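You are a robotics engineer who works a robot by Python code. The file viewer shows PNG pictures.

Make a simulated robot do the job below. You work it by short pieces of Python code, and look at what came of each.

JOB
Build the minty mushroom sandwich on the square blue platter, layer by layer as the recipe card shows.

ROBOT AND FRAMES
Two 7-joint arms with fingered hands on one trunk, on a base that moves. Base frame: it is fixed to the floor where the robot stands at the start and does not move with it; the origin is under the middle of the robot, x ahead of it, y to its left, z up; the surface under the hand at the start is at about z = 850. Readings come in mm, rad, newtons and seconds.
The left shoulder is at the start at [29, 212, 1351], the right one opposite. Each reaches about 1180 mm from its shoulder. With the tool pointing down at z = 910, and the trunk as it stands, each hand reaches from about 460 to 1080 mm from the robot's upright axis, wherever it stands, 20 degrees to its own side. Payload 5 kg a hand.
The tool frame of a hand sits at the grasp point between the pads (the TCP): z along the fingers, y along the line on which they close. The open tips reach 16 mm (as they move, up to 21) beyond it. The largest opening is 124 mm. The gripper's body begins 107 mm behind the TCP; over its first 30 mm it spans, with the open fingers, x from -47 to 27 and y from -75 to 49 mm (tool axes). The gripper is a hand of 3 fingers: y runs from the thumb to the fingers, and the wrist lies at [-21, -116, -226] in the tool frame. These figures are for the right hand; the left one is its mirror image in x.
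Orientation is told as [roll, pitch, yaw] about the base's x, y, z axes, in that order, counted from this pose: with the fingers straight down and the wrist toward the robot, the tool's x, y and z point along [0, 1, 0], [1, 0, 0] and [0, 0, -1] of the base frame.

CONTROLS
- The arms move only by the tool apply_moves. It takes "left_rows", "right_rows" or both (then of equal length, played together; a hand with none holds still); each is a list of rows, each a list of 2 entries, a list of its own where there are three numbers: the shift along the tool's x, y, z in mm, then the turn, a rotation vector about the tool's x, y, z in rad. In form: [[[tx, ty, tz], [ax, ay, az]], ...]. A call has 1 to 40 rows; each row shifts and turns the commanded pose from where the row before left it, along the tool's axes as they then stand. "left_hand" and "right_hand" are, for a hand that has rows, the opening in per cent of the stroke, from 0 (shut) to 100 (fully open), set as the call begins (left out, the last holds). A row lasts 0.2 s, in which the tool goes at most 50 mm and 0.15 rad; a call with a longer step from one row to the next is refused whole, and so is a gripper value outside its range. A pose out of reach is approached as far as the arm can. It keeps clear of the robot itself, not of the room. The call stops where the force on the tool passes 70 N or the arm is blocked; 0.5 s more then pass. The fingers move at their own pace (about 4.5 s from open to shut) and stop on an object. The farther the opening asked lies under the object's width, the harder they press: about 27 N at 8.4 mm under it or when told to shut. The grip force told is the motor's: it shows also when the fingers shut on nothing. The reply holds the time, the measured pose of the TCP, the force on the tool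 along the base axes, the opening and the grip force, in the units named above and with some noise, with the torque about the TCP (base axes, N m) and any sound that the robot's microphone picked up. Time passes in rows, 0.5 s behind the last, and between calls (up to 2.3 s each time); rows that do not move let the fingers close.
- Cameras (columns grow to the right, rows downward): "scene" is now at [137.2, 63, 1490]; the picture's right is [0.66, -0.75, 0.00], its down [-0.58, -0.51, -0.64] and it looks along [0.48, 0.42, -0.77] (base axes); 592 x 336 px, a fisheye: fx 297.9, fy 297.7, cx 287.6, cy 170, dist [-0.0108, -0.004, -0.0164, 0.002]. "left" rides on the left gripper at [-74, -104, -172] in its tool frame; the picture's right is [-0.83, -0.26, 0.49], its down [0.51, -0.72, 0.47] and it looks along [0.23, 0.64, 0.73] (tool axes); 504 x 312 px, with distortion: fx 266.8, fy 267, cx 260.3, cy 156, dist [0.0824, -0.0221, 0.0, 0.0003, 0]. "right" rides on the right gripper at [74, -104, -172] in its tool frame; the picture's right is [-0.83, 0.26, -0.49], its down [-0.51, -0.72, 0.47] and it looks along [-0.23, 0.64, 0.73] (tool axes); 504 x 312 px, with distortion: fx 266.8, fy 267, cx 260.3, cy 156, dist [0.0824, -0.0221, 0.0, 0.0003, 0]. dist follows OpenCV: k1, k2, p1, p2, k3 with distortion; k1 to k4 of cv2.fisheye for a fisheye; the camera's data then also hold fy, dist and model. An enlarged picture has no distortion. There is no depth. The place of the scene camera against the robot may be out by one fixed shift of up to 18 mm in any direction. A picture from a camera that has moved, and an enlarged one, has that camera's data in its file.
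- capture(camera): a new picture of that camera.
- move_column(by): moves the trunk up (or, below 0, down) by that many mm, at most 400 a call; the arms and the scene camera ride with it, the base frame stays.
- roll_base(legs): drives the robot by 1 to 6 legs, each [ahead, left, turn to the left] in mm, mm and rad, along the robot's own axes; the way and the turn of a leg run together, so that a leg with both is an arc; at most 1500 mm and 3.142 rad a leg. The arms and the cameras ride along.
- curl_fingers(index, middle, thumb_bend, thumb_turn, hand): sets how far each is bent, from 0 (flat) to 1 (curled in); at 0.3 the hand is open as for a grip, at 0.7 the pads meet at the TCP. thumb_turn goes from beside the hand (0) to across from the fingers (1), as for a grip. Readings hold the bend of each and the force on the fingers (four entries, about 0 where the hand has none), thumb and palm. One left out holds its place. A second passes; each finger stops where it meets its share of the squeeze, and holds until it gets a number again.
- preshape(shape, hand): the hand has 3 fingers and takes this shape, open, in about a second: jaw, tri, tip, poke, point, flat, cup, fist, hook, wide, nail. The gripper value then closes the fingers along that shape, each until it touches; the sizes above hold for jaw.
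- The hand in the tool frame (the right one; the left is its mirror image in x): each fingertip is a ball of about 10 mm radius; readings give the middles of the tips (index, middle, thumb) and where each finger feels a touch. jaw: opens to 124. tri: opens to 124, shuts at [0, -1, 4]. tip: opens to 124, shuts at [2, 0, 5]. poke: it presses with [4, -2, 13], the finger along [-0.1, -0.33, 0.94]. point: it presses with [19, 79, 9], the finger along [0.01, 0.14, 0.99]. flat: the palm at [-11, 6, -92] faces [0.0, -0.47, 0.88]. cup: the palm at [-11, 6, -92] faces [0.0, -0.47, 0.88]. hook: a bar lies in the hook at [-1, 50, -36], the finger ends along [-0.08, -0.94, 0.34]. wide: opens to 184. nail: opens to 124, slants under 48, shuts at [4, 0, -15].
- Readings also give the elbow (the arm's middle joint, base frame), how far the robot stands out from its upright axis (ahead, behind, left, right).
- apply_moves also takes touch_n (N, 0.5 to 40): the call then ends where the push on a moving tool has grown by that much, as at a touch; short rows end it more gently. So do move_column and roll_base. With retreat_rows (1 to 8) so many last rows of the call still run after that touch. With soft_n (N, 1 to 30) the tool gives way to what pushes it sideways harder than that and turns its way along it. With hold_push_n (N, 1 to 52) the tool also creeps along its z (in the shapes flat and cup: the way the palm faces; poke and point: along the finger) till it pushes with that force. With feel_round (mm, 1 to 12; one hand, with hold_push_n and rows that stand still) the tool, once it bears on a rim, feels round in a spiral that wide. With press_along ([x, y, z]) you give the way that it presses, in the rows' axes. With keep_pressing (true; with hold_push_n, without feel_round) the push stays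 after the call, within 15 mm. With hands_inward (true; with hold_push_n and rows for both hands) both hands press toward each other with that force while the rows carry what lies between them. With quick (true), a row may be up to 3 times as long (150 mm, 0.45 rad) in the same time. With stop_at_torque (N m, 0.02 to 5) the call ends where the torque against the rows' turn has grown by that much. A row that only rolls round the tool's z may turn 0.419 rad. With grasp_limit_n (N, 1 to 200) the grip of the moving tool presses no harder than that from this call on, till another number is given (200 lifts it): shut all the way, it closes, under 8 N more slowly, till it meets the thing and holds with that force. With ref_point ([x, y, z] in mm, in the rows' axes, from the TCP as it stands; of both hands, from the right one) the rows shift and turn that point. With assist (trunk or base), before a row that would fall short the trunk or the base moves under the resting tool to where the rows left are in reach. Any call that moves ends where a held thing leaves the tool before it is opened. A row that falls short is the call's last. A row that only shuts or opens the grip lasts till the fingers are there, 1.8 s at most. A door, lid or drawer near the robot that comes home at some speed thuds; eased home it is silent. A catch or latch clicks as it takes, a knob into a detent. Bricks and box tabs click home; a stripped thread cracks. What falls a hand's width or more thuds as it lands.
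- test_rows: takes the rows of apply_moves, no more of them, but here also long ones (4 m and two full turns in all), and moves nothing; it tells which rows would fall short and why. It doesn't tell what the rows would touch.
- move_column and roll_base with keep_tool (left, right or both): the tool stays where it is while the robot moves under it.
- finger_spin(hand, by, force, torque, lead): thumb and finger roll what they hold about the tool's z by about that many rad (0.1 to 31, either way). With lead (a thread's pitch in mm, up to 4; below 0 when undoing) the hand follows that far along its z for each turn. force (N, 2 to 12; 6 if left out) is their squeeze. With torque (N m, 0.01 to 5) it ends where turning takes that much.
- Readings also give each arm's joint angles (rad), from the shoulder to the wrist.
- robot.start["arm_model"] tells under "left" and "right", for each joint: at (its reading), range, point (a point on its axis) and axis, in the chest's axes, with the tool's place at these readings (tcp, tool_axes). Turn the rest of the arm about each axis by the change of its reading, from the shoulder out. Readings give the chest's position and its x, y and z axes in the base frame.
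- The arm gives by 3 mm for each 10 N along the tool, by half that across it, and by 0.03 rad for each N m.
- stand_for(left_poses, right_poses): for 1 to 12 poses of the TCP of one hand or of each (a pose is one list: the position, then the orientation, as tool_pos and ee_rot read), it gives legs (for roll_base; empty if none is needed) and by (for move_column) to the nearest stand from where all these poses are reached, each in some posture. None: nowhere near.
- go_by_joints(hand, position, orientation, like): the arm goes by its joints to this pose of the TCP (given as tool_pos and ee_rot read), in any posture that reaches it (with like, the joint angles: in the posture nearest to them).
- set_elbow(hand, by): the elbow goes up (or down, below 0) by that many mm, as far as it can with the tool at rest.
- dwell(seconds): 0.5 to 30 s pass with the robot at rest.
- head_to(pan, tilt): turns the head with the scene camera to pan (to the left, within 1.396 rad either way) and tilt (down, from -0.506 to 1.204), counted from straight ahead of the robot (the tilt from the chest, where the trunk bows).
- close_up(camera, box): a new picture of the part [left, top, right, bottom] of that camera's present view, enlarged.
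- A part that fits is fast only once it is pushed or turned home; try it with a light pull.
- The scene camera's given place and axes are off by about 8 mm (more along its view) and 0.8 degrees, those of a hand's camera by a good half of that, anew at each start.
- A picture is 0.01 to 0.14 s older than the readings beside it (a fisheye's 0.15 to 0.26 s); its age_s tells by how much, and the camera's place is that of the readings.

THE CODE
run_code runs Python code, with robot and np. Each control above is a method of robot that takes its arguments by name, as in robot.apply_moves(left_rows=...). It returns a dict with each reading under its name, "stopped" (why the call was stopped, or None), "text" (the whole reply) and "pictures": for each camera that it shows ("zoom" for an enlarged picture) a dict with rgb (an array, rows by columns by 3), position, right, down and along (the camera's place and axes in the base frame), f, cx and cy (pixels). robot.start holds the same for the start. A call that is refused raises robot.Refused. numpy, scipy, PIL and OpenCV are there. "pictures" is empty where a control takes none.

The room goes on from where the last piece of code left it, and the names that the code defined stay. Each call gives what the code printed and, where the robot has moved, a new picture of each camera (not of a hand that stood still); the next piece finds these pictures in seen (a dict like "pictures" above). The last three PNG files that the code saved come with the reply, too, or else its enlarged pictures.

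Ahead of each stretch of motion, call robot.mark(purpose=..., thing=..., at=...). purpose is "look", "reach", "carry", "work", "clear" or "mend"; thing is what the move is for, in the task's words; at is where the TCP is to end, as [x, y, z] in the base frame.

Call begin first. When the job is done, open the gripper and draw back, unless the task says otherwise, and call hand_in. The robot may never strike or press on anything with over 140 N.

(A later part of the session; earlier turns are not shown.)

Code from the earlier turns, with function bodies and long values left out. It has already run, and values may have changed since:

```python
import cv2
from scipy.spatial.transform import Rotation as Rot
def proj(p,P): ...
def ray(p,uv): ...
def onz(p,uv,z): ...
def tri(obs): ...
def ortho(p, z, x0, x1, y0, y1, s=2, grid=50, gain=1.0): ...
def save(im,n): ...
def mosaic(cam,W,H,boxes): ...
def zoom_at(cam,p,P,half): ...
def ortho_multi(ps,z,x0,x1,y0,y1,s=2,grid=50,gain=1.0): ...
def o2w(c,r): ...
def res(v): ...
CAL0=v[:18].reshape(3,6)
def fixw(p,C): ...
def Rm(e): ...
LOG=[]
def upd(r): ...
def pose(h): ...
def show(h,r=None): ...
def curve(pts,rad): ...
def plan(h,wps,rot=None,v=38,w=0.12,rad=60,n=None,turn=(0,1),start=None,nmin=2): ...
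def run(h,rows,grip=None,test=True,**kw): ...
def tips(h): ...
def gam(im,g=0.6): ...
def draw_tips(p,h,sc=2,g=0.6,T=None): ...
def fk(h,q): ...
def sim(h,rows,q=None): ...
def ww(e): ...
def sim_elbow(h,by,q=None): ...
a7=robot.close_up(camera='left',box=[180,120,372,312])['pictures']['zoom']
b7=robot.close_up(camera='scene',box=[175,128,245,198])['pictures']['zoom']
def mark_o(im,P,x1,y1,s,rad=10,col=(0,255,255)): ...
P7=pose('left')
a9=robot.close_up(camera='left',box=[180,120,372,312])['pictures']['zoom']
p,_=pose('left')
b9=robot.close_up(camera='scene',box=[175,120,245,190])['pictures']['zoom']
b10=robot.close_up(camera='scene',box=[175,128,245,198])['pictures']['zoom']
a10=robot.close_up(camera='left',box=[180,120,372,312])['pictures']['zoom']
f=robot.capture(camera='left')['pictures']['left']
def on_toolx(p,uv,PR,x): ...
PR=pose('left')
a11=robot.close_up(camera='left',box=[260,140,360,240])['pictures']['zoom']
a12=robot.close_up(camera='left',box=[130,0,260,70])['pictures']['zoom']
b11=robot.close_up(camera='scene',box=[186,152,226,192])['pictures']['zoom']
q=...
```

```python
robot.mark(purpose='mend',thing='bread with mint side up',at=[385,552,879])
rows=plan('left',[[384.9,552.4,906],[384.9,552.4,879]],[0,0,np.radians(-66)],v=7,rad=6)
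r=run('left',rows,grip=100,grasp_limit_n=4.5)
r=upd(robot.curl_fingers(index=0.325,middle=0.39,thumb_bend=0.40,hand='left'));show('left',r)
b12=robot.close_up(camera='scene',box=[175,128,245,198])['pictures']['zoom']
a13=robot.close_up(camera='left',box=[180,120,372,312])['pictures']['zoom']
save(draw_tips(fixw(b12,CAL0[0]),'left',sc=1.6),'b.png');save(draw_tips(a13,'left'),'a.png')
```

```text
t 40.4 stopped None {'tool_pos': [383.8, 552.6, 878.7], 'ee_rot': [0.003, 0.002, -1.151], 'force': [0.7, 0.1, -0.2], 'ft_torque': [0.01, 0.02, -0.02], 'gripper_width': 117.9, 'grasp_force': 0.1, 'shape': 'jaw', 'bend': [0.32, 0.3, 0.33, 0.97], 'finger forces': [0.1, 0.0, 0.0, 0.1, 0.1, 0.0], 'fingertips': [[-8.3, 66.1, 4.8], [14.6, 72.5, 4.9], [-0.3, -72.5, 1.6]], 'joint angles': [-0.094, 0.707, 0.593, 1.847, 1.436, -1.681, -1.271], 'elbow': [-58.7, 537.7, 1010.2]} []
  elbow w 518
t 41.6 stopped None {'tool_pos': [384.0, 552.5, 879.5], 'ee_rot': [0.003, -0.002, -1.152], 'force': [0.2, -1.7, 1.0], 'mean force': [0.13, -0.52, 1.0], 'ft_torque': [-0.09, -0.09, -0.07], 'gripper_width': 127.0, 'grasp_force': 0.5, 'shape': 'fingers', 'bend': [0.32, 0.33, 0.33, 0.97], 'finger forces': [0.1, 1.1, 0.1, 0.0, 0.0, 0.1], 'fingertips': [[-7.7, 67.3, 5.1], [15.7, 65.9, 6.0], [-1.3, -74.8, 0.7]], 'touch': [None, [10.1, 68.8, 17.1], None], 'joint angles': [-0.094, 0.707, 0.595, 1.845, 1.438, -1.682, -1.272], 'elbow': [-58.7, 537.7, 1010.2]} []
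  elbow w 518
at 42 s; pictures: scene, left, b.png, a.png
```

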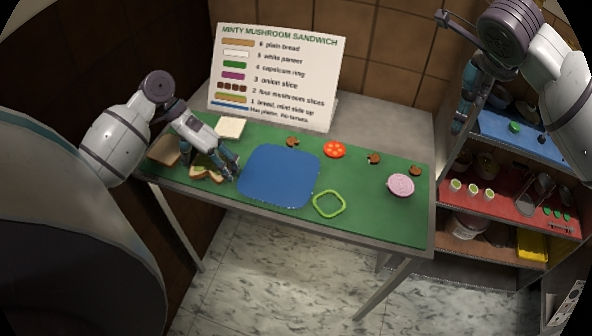

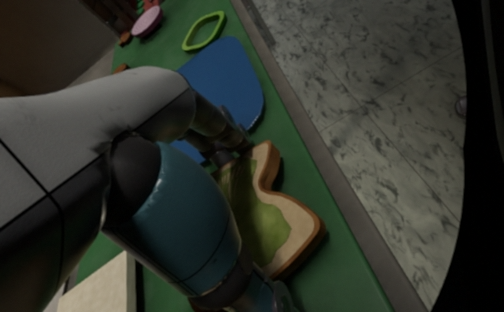

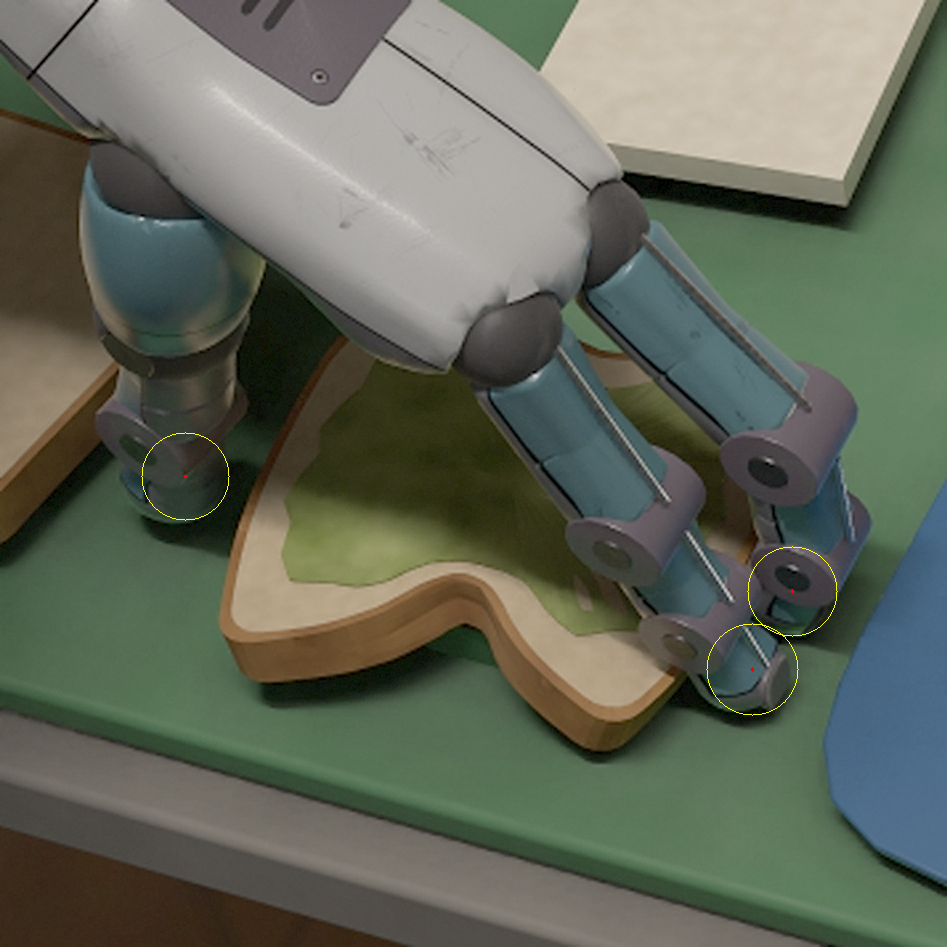

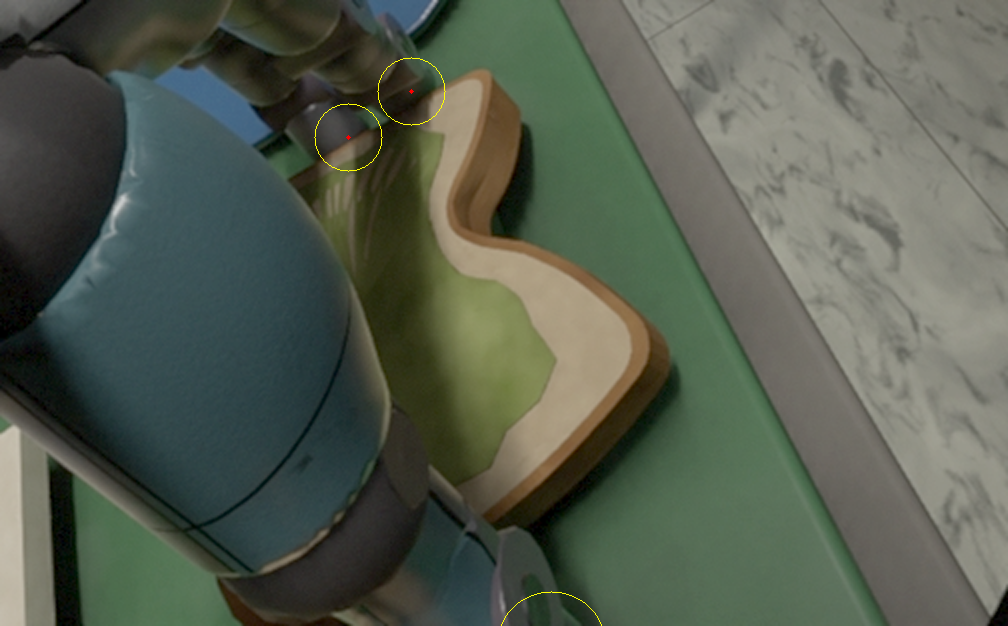

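```python
r=upd(robot.curl_fingers(index=0.22,hand='left'));show('left',r)
r=run('left',[[[0,0,-0.6],[-0.015,0,0]]],test=False)
b13=robot.close_up(camera='scene',box=[175,128,245,198])['pictures']['zoom']
print(tips('left'))
r=upd(robot.curl_fingers(middle=0.385,thumb_bend=0.395,hand='left'));show('left',r)
print(tips('left'))
b12=robot.close_up(camera='scene',box=[175,128,245,198])['pictures']['zoom']
a13=robot.close_up(camera='left',box=[180,120,372,312])['pictures']['zoom']
save(np.hstack([draw_tips(q,'left',sc=1.3,T=[]) for q in (b13,b12)]),'b.png');save(draw_tips(a13,'left'),'a.png')
```

```text
t 43.1 stopped None {'tool_pos': [384.0, 552.5, 879.5], 'ee_rot': [0.003, -0.002, -1.152], 'force': [0.7, -1.1, 1.5], 'mean force': [0.09, -0.83, 1.15], 'ft_torque': [-0.08, -0.04, 0.01], 'gripper_width': 129.8, 'grasp_force': 0.8, 'shape': 'fingers', 'bend': [0.31, 0.33, 0.33, 0.98], 'finger forces': [0.0, 1.3, 0.0, 0.0, 0.0, 0.0], 'fingertips': [[-8.9, 69.0, 5.6], [15.7, 65.9, 6.0], [-1.3, -74.8, 0.7]], 'touch': [None, [9.6, 69.3, 16.9], None], 'joint angles': [-0.094, 0.707, 0.595, 1.845, 1.438, -1.682, -1.272], 'elbow': [-58.7, 537.7, 1010.2]} []
  elbow w 518
t 43.9 stopped None {'tool_pos': [384.2, 554.1, 878.7], 'ee_rot': [-0.001, -0.013, -1.152], 'force': [-1.0, -0.4, 0.7], 'ft_torque': [0.0, 0.0, 0.01], 'gripper_width': 136.2, 'grasp_force': 0.1, 'shape': 'fingers', 'bend': [0.28, 0.34, 0.33, 0.98], 'finger forces': [0.0, 0.1, 0.0, 0.0, 0.0, 0.0], 'fingertips': [[-8.6, 76.4, 2.1], [16.4, 64.4, 5.8], [-1.3, -74.8, 0.7]], 'joint angles': [-0.093, 0.705, 0.597, 1.838, 1.449, -1.686, -1.276], 'elbow': [-59.4, 536.3, 1006.9]} []
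  elbow w 517
[[407.419 480.785 877.602]
 [425.395 501.868 873.721]
 [352.6   621.893 877.029]]
t 45.2 stopped None {'tool_pos': [384.2, 554.0, 878.7], 'ee_rot': [-0.001, -0.013, -1.152], 'force': [0.2, -0.1, -0.2], 'mean force': [0.1, -0.15, -0.19], 'ft_torque': [-0.02, 0.01, 0.0], 'gripper_width': 137.0, 'grasp_force': 0.1, 'shape': 'fingers', 'bend': [0.22, 0.35, 0.37, 0.97], 'finger forces': [0.0, 0.0, 0.0, 0.0, 0.0, 0.1], 'fingertips': [[-10.2, 84.9, -2.2], [16.4, 62.8, 5.2], [-2.4, -66.1, 2.9]], 'joint angles': [-0.093, 0.707, 0.597, 1.838, 1.449, -1.686, -1.274], 'elbow': [-59.4, 536.3, 1006.9]} []
  elbow w 517
[[409.394 472.323 882.014]
 [424.742 503.237 874.3  ]
 [355.142 613.371 874.943]]
at 45 s; pictures: scene, left, b.png, a.png
```

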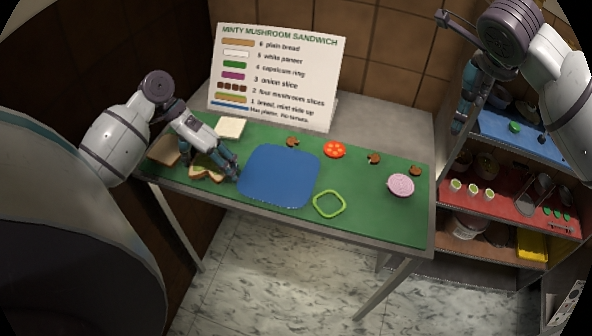

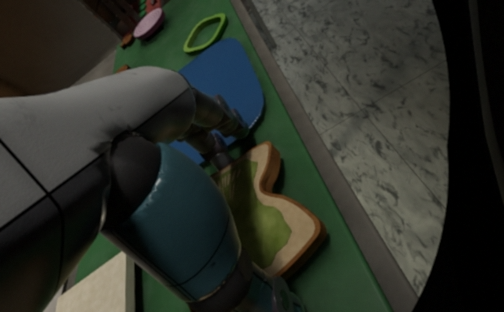

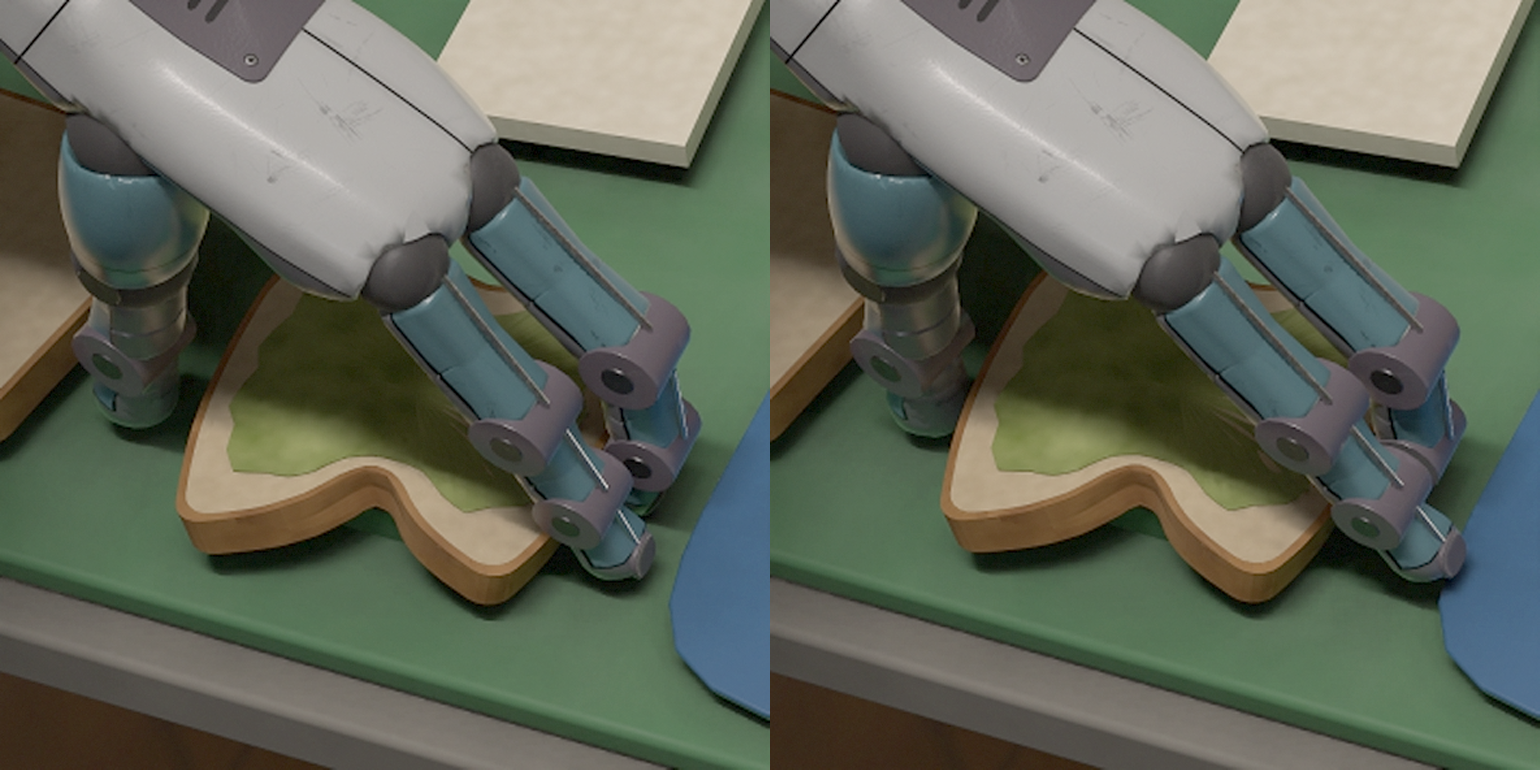

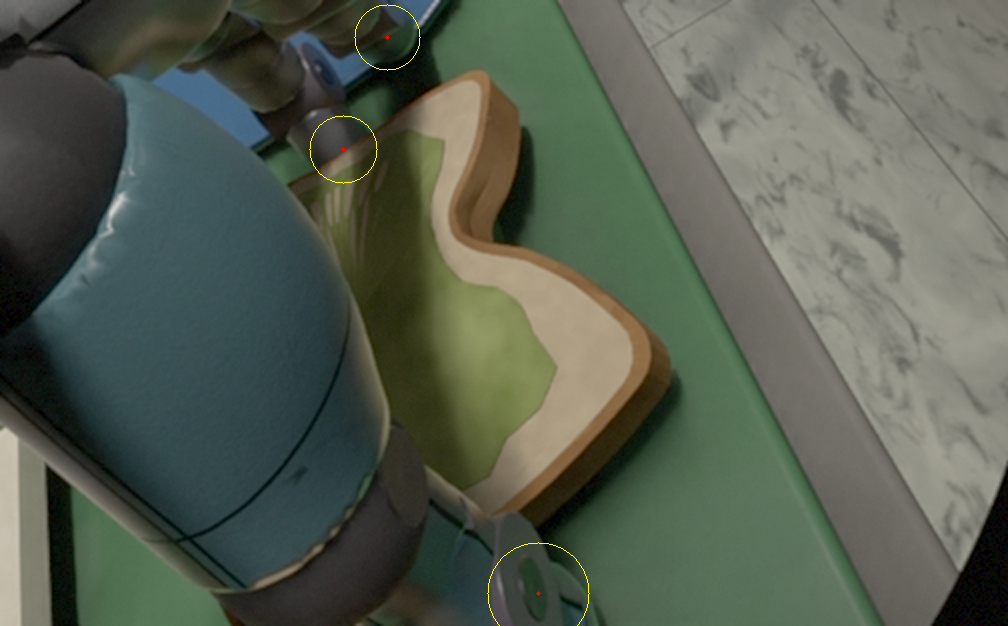

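```python
r=upd(robot.dwell(seconds=1.0));show('left',r)
print(tips('left'))
b14=robot.close_up(camera='scene',box=[175,128,245,198])['pictures']['zoom']
a14=robot.close_up(camera='left',box=[180,120,372,312])['pictures']['zoom']
save(np.hstack([draw_tips(q,'left',sc=1.3,T=[]) for q in (b10,b14)]),'b.png');save(draw_tips(a14,'left'),'a.png')
```

```text
t 46.2 stopped None {'tool_pos': [384.2, 554.1, 878.7], 'ee_rot': [-0.001, -0.013, -1.152], 'force': [0.6, 0.2, -1.2], 'mean force': [-0.25, 0.07, -0.06], 'ft_torque': [-0.03, 0.02, -0.02], 'gripper_width': 132.0, 'grasp_force': 0.1, 'shape': 'fingers', 'bend': [0.22, 0.35, 0.41, 0.97], 'finger forces': [0.0, 0.0, 0.0, 0.1, 0.0, 0.1], 'fingertips': [[-10.2, 84.9, -2.2], [16.4, 62.8, 5.2], [-1.3, -61.1, 3.9]], 'joint angles': [-0.093, 0.705, 0.597, 1.838, 1.449, -1.686, -1.274], 'elbow': [-59.4, 536.3, 1006.9]} []
  elbow w 517
[[409.394 472.423 882.014]
 [424.742 503.337 874.3  ]
 [358.185 609.338 874.007]]
at 46 s; pictures: scene, left, b.png, a.png
```

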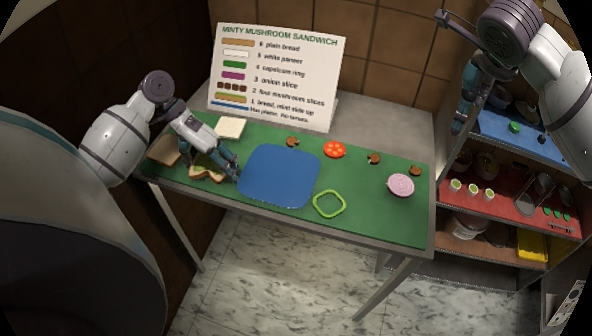

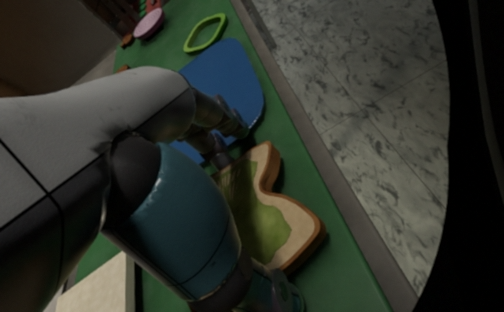

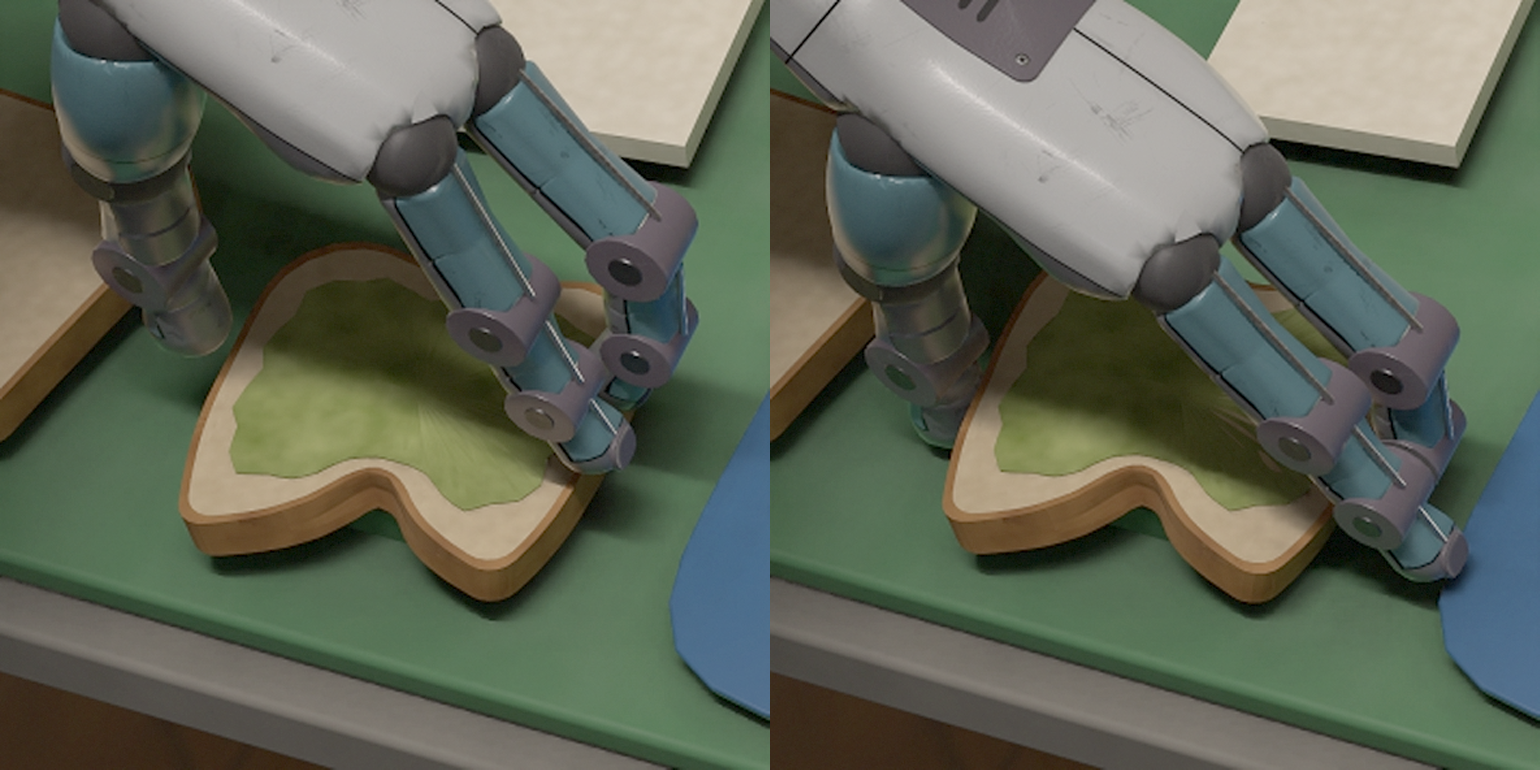

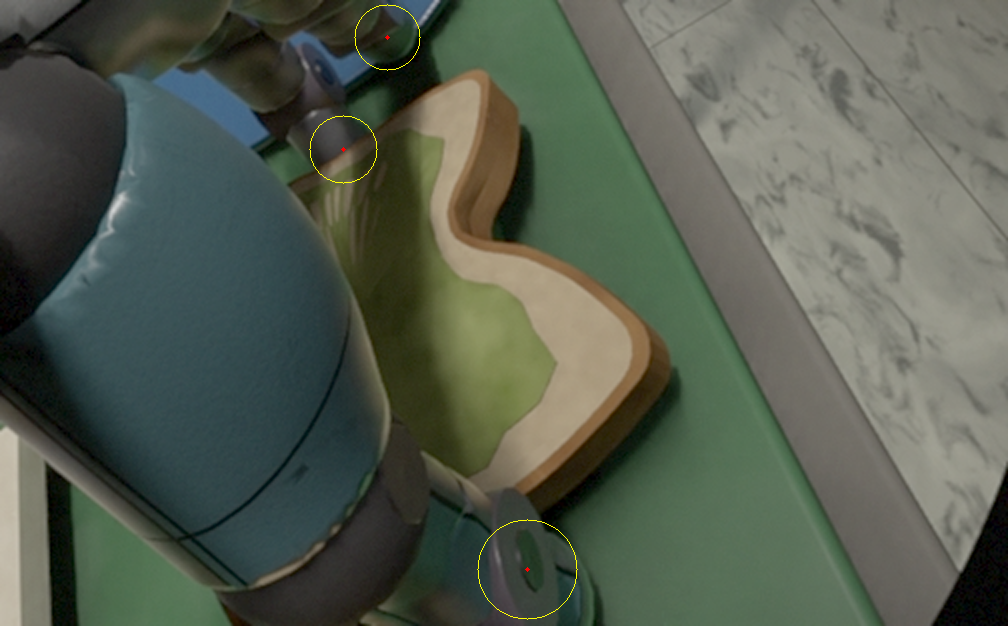

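```python
r=upd(robot.curl_fingers(middle=0.395,thumb_bend=0.44,hand='left'));show('left',r)
print(tips('left'))
b15=robot.close_up(camera='scene',box=[175,128,245,198])['pictures']['zoom']
a15=robot.close_up(camera='left',box=[180,120,372,312])['pictures']['zoom']
save(np.hstack([draw_tips(q,'left',sc=1.3,T=[]) for q in (b14,b15)]),'b.png');save(draw_tips(a15,'left'),'a.png')
```

```text
t 47.5 stopped None {'tool_pos': [384.2, 554.0, 878.6], 'ee_rot': [-0.001, -0.013, -1.152], 'force': [0.2, -0.4, 0.6], 'mean force': [-0.18, -0.09, -0.04], 'ft_torque': [0.05, -0.01, 0.01], 'gripper_width': 126.1, 'grasp_force': 0.0, 'shape': 'fingers', 'bend': [0.22, 0.38, 0.46, 0.97], 'finger forces': [0.0, 0.0, 0.1, 0.0, 0.0, 0.0], 'fingertips': [[-10.2, 84.9, -2.2], [16.7, 58.4, 5.2], [-4.1, -56.0, 4.0]], 'joint angles': [-0.093, 0.705, 0.597, 1.838, 1.449, -1.686, -1.276], 'elbow': [-59.4, 536.3, 1006.9]} []
  elbow w 517
[[409.394 472.323 881.914]
 [423.227 507.379 874.143]
 [357.701 603.44  873.876]]
at 47 s; pictures: scene, left, b.png, a.png
```

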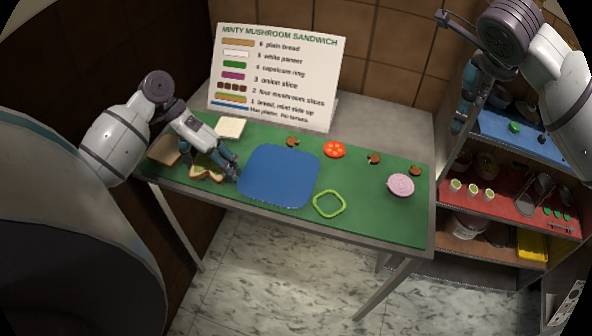

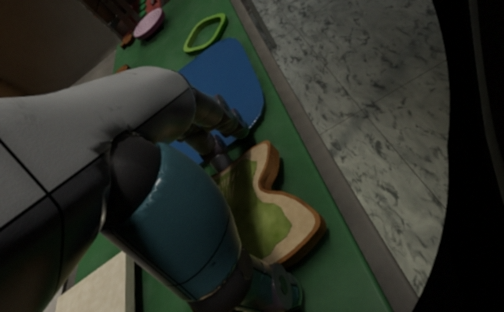

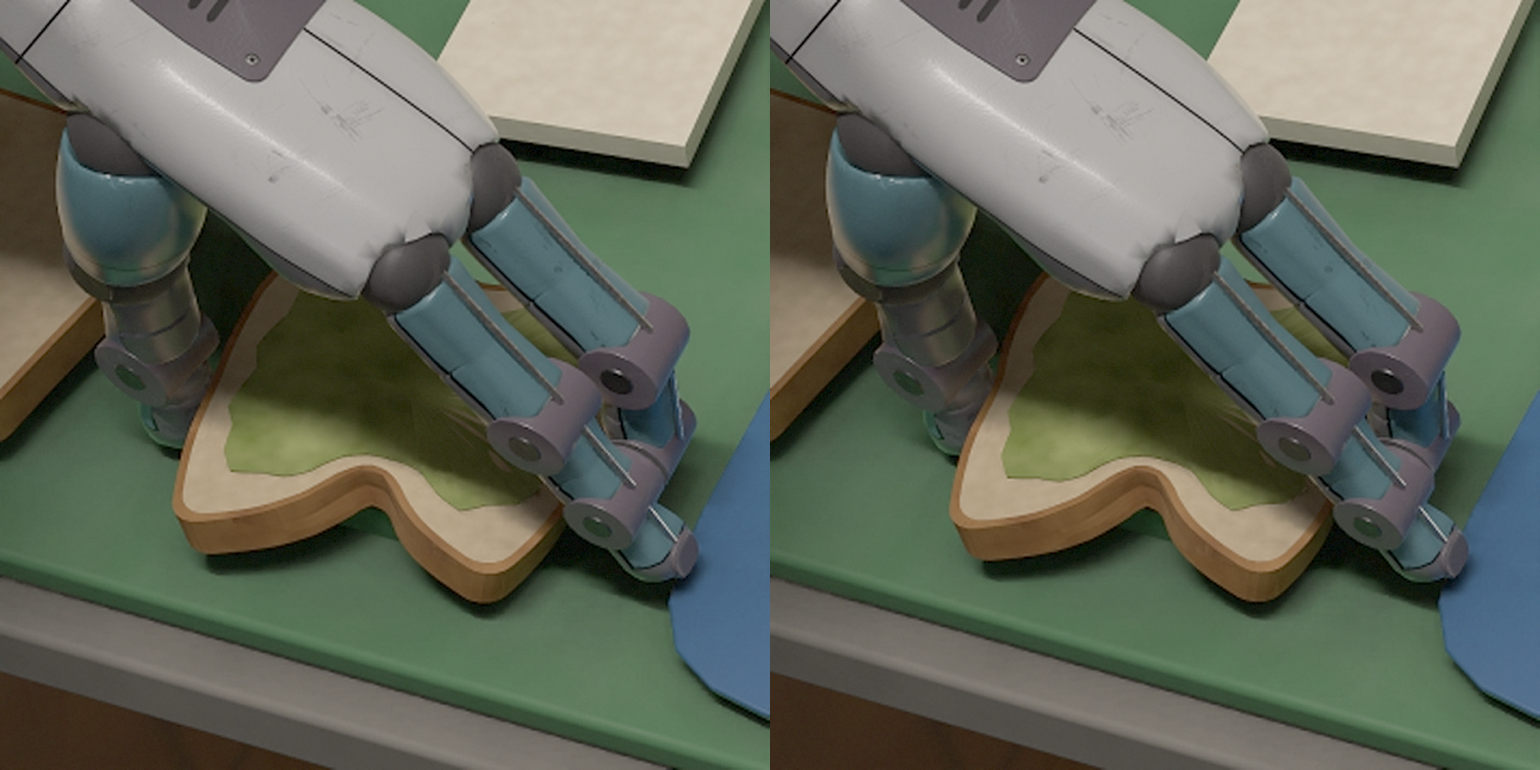

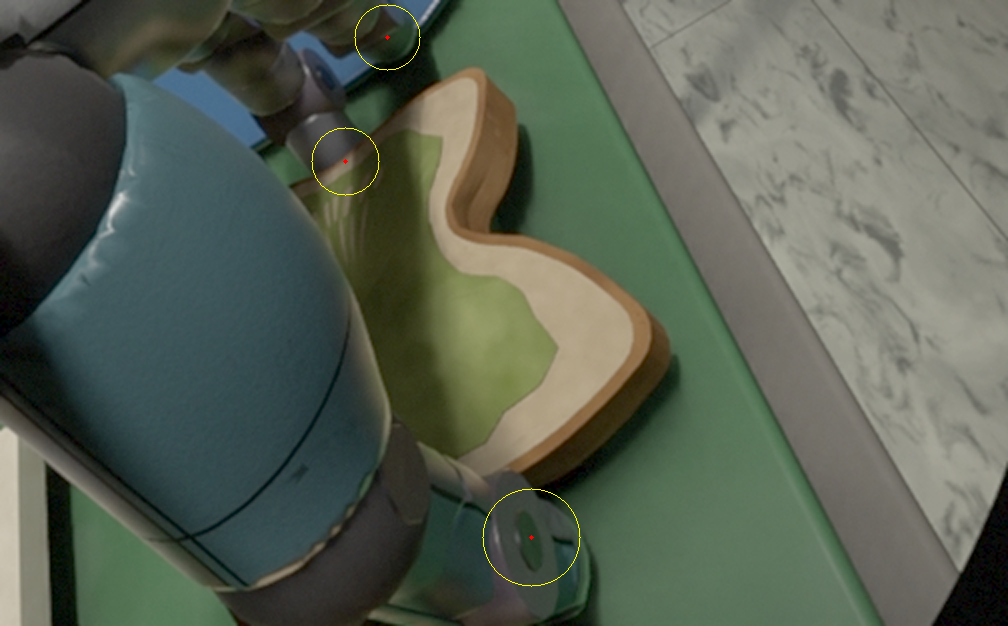

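```python
robot.mark(purpose='carry',thing='bread with mint side up',at=[495,402,884])
r=run('left',[[[0,0,-d],[0,0,0]] for d in (1,2,3,3,3,3,2,1)],test=False)
print(tips('left'))
b16=robot.close_up(camera='scene',box=[175,128,245,198])['pictures']['zoom']
a16=robot.close_up(camera='left',box=[180,120,372,312])['pictures']['zoom']
save(np.hstack([draw_tips(q,'left',sc=1.3,T=[]) for q in (b15,b16)]),'b.png');save(draw_tips(a16,'left'),'a.png')
```

```text
t 49.3 stopped None {'tool_pos': [382.7, 553.4, 897.3], 'ee_rot': [-0.001, -0.013, -1.152], 'force': [-0.2, 0.5, 0.0], 'ft_torque': [-0.01, 0.03, 0.0], 'gripper_width': 124.7, 'grasp_force': 0.0, 'shape': 'fingers', 'bend': [0.22, 0.39, 0.46, 0.97], 'finger forces': [0.0, 0.1, 0.1, 0.0, 0.1, 0.1], 'fingertips': [[-10.2, 84.9, -2.2], [16.1, 58.0, 4.5], [-4.0, -53.5, 4.1]], 'joint angles': [-0.093, 0.721, 0.616, 1.859, 1.468, -1.703, -1.248], 'elbow': [-55.5, 543.7, 1013.7]} []
  elbow w 522
[[407.894 471.723 900.614]
 [421.013 506.909 893.538]
 [357.309 600.595 892.509]]
at 49 s; pictures: scene, left, b.png, a.png
```

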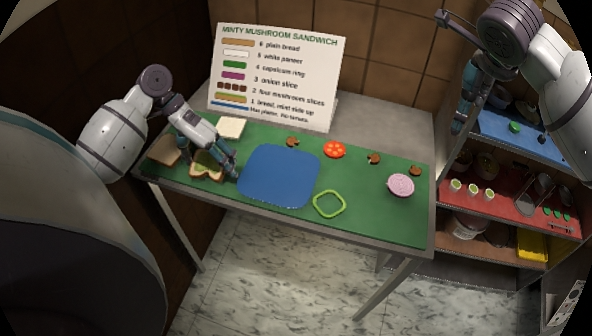

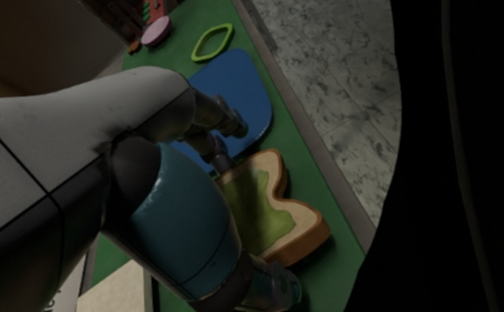

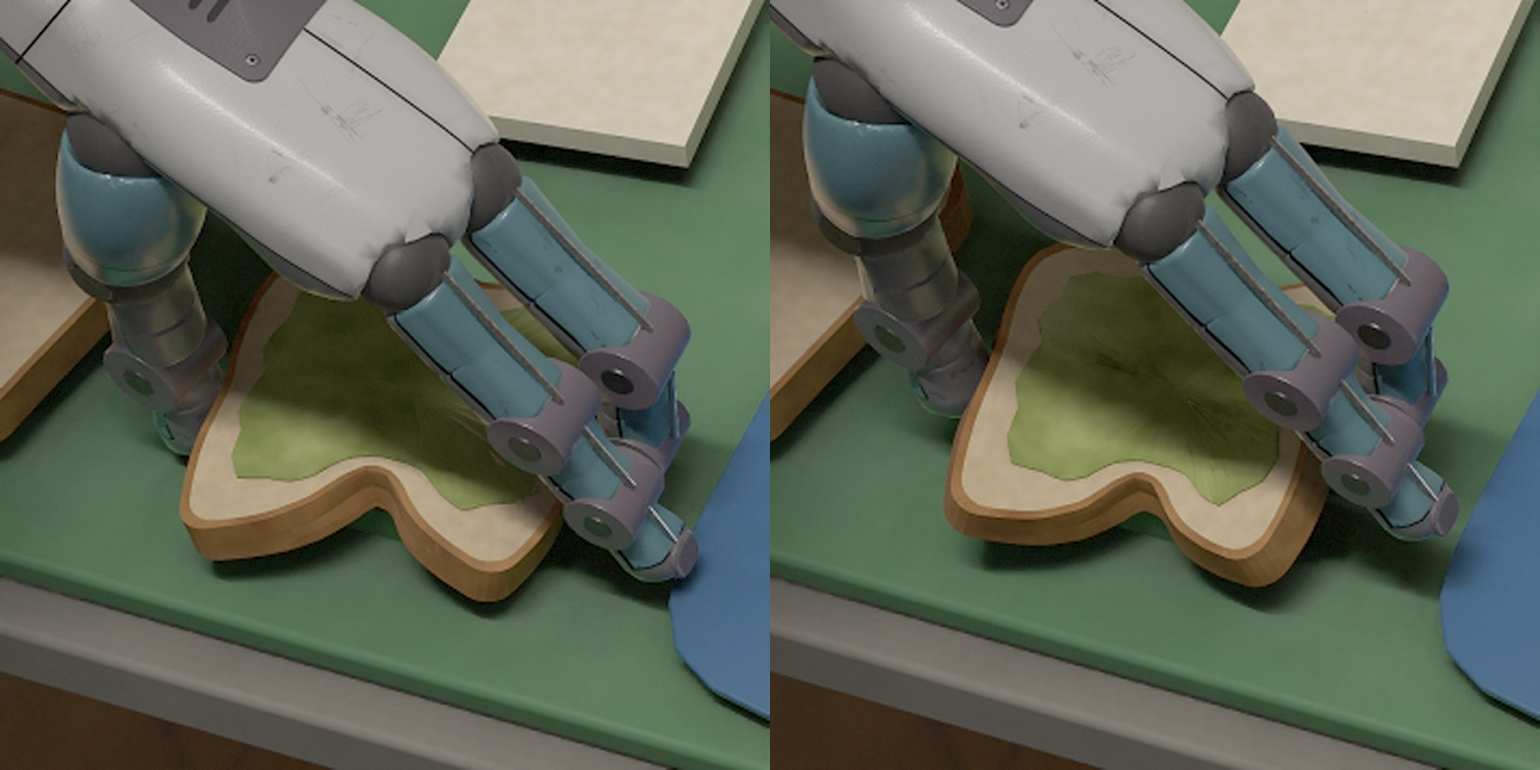

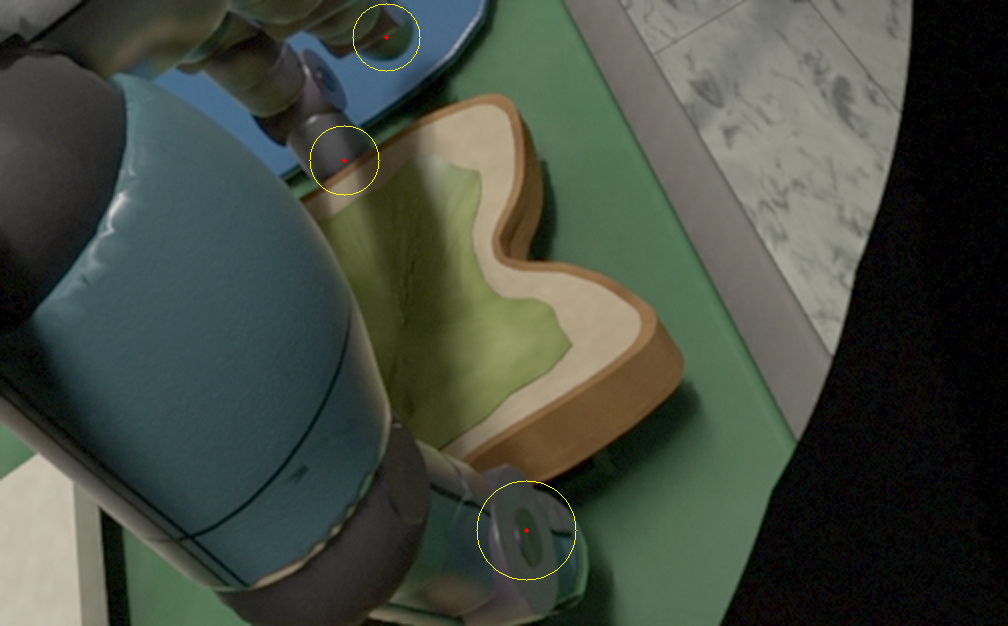

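```python
robot.mark(purpose='mend',thing='bread with mint side up',at=[384,554,878])
r=run('left',[[[0,0,d],[0,0,0]] for d in (2,4,4,4,3,1.5,0.6)],test=False)
print(tips('left'))
b17=robot.close_up(camera='scene',box=[175,128,245,198])['pictures']['zoom']
a17=robot.close_up(camera='left',box=[180,120,372,312])['pictures']['zoom']
save(np.hstack([draw_tips(q,'left',sc=1.3,T=[]) for q in (b15,b17)]),'b.png');save(draw_tips(a17,'left'),'a.png')
```

```text
t 50.8 stopped None {'tool_pos': [384.4, 552.0, 878.8], 'ee_rot': [-0.001, -0.013, -1.152], 'force': [0.3, -0.7, 0.2], 'ft_torque': [0.0, 0.0, 0.01], 'gripper_width': 124.6, 'grasp_force': 0.1, 'shape': 'fingers', 'bend': [0.22, 0.39, 0.46, 0.97], 'finger forces': [0.1, 0.1, 0.1, 0.0, 0.0, 0.1], 'fingertips': [[-10.2, 84.9, -2.2], [16.1, 58.0, 4.5], [-4.0, -53.5, 4.1]], 'joint angles': [-0.094, 0.709, 0.597, 1.84, 1.452, -1.682, -1.272], 'elbow': [-57.8, 541.1, 1010.5]} []
  elbow w 521
[[409.594 470.323 882.114]
 [422.713 505.509 875.038]
 [359.009 599.195 874.009]]
at 51 s; pictures: scene, left, b.png, a.png
```

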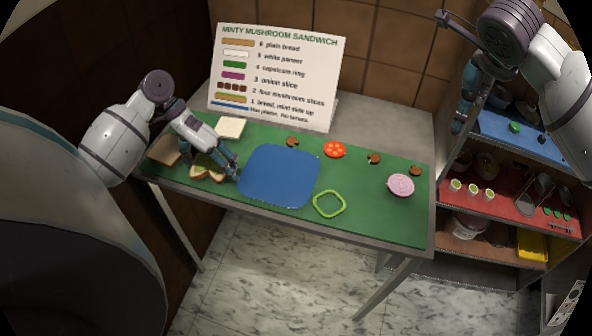

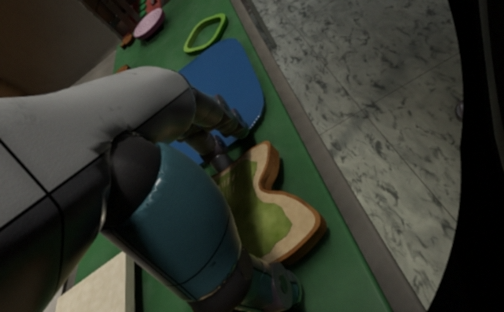

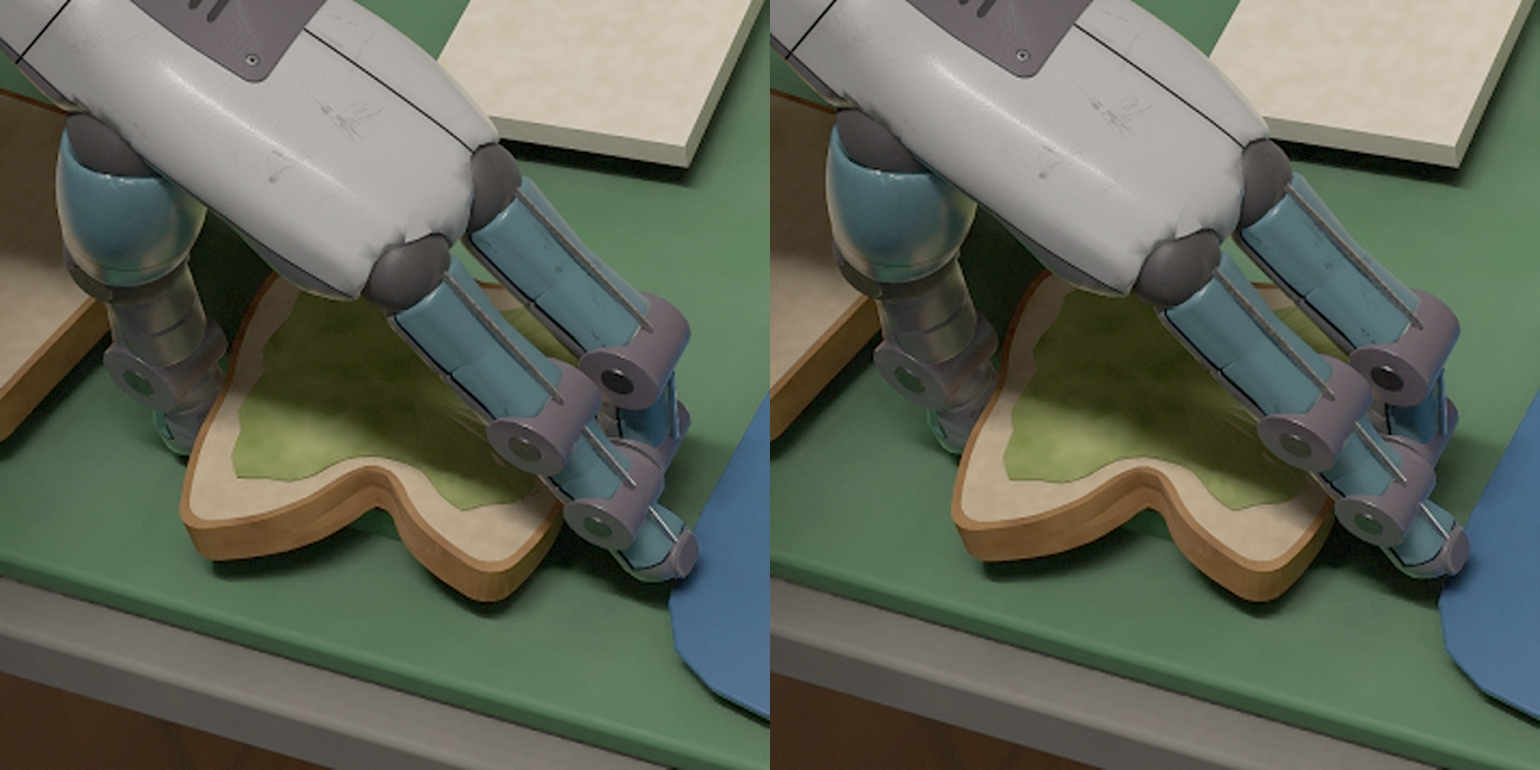

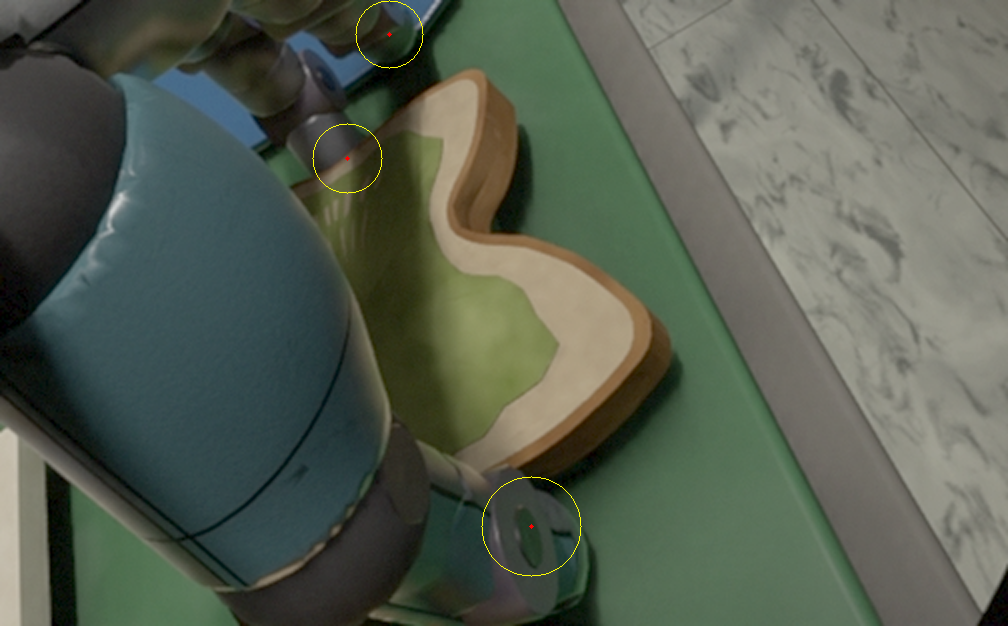

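```python
robot.mark(purpose='carry',thing='bread with mint side up',at=[495,402,884])
r=run('left',[[[0,0,-d],[0,0,0]] for d in (2,4,5,5,4,3,3,2,1)],test=False)
print(tips('left'))
b18=robot.close_up(camera='scene',box=[175,128,245,198])['pictures']['zoom']
a18=robot.close_up(camera='left',box=[180,120,372,312])['pictures']['zoom']
save(np.hstack([draw_tips(q,'left',sc=1.3,T=[]) for q in (b16,b18)]),'b.png');save(draw_tips(a18,'left'),'a.png')
```

```text
t 52.9 stopped None {'tool_pos': [385.2, 553.2, 908.1], 'ee_rot': [-0.001, -0.013, -1.152], 'force': [-1.2, 1.1, -0.2], 'ft_torque': [0.01, -0.07, 0.0], 'gripper_width': 124.6, 'grasp_force': 0.1, 'shape': 'fingers', 'bend': [0.22, 0.39, 0.46, 0.97], 'finger forces': [0.0, 0.0, 0.0, 0.0, 0.0, 0.0], 'fingertips': [[-10.2, 84.9, -2.2], [16.1, 58.0, 4.5], [-4.0, -53.5, 4.1]], 'joint angles': [-0.091, 0.731, 0.621, 1.869, 1.482, -1.709, -1.23], 'elbow': [-54.0, 545.9, 1018.7]} []
  elbow w 524
[[410.394 471.523 911.414]
 [423.513 506.709 904.338]
 [359.809 600.395 903.309]]
at 53 s; pictures: scene, left, b.png, a.png
```

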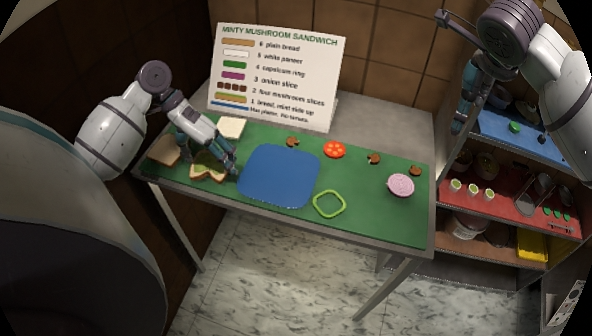

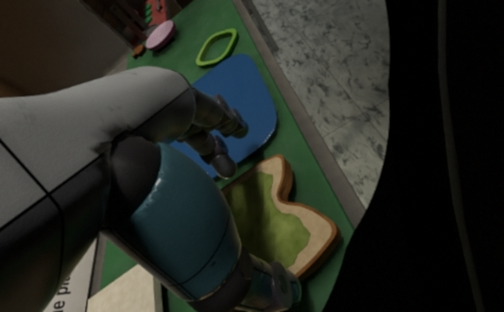

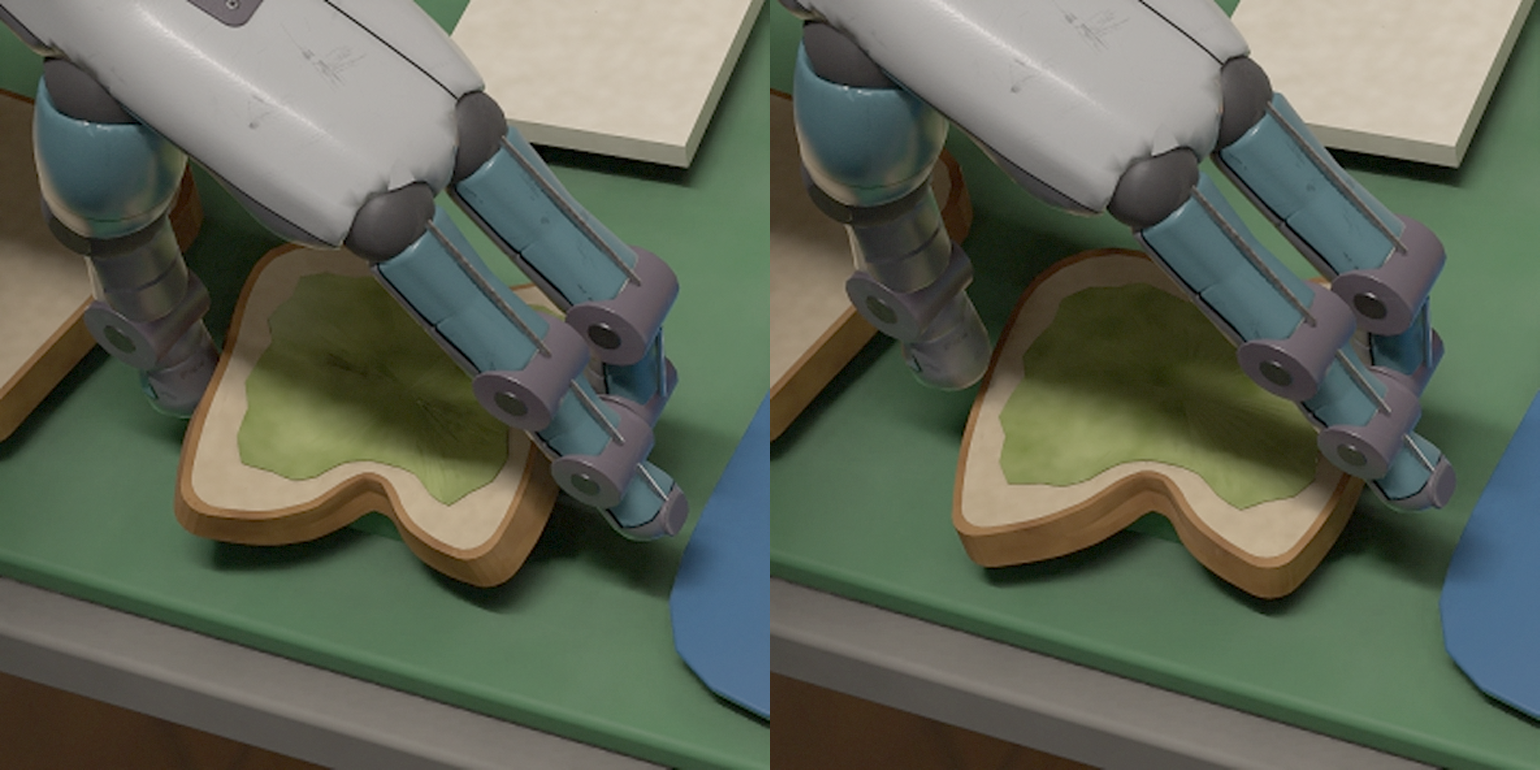

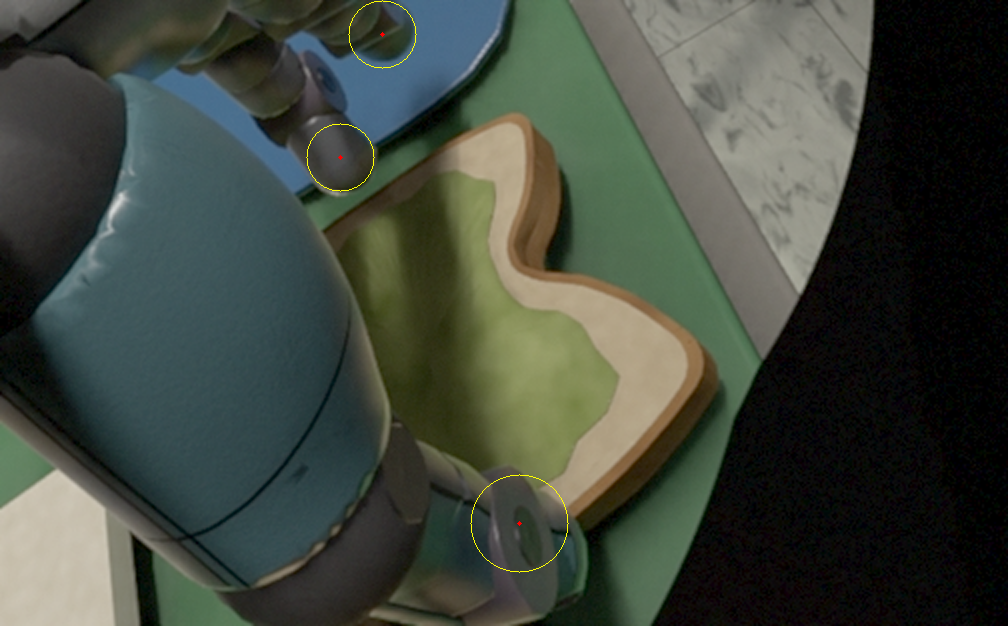

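```python
def shiftp(p,d):
    q=dict(p);q['position']=p['position']+np.array(d,float);return q
def SC(p): return shiftp(fixw(p,CAL0[0]),[3.6,1.5,-6.9])
def LC(p):
    a=p['along'].copy();a[2]=0;a/=np.linalg.norm(a);yaw=np.arctan2(a[1],a[0])-np.radians(48.7)
    return shiftp(p,Rot.from_euler('z',yaw).apply([3.5,2.5,-6.9]))
def plan_tips(P,yaw,w,h='left'):
    s=1 if h=='left' else -1
    return np.array(P)+np.array([[-8.5*s,w/2+10,5],[15.7*s,w/2+10,5],[0,-w/2-10.5,4]])@Rm([0,0,np.radians(yaw)]).T
b19=robot.close_up(camera='scene',box=[175,128,245,198])['pictures']['zoom']
a19=robot.close_up(camera='left',box=[180,120,372,312])['pictures']['zoom']
T=plan_tips([391,553,885],-60,97)
save(np.hstack([mark_o(ortho_multi([q],885,310,490,470,650,4,grid=20,gain=2.0),T,490,650,4) for q in (LC(a19),SC(b19))]),'c.png')
```

```text
at 53 s; pictures: c.png
```

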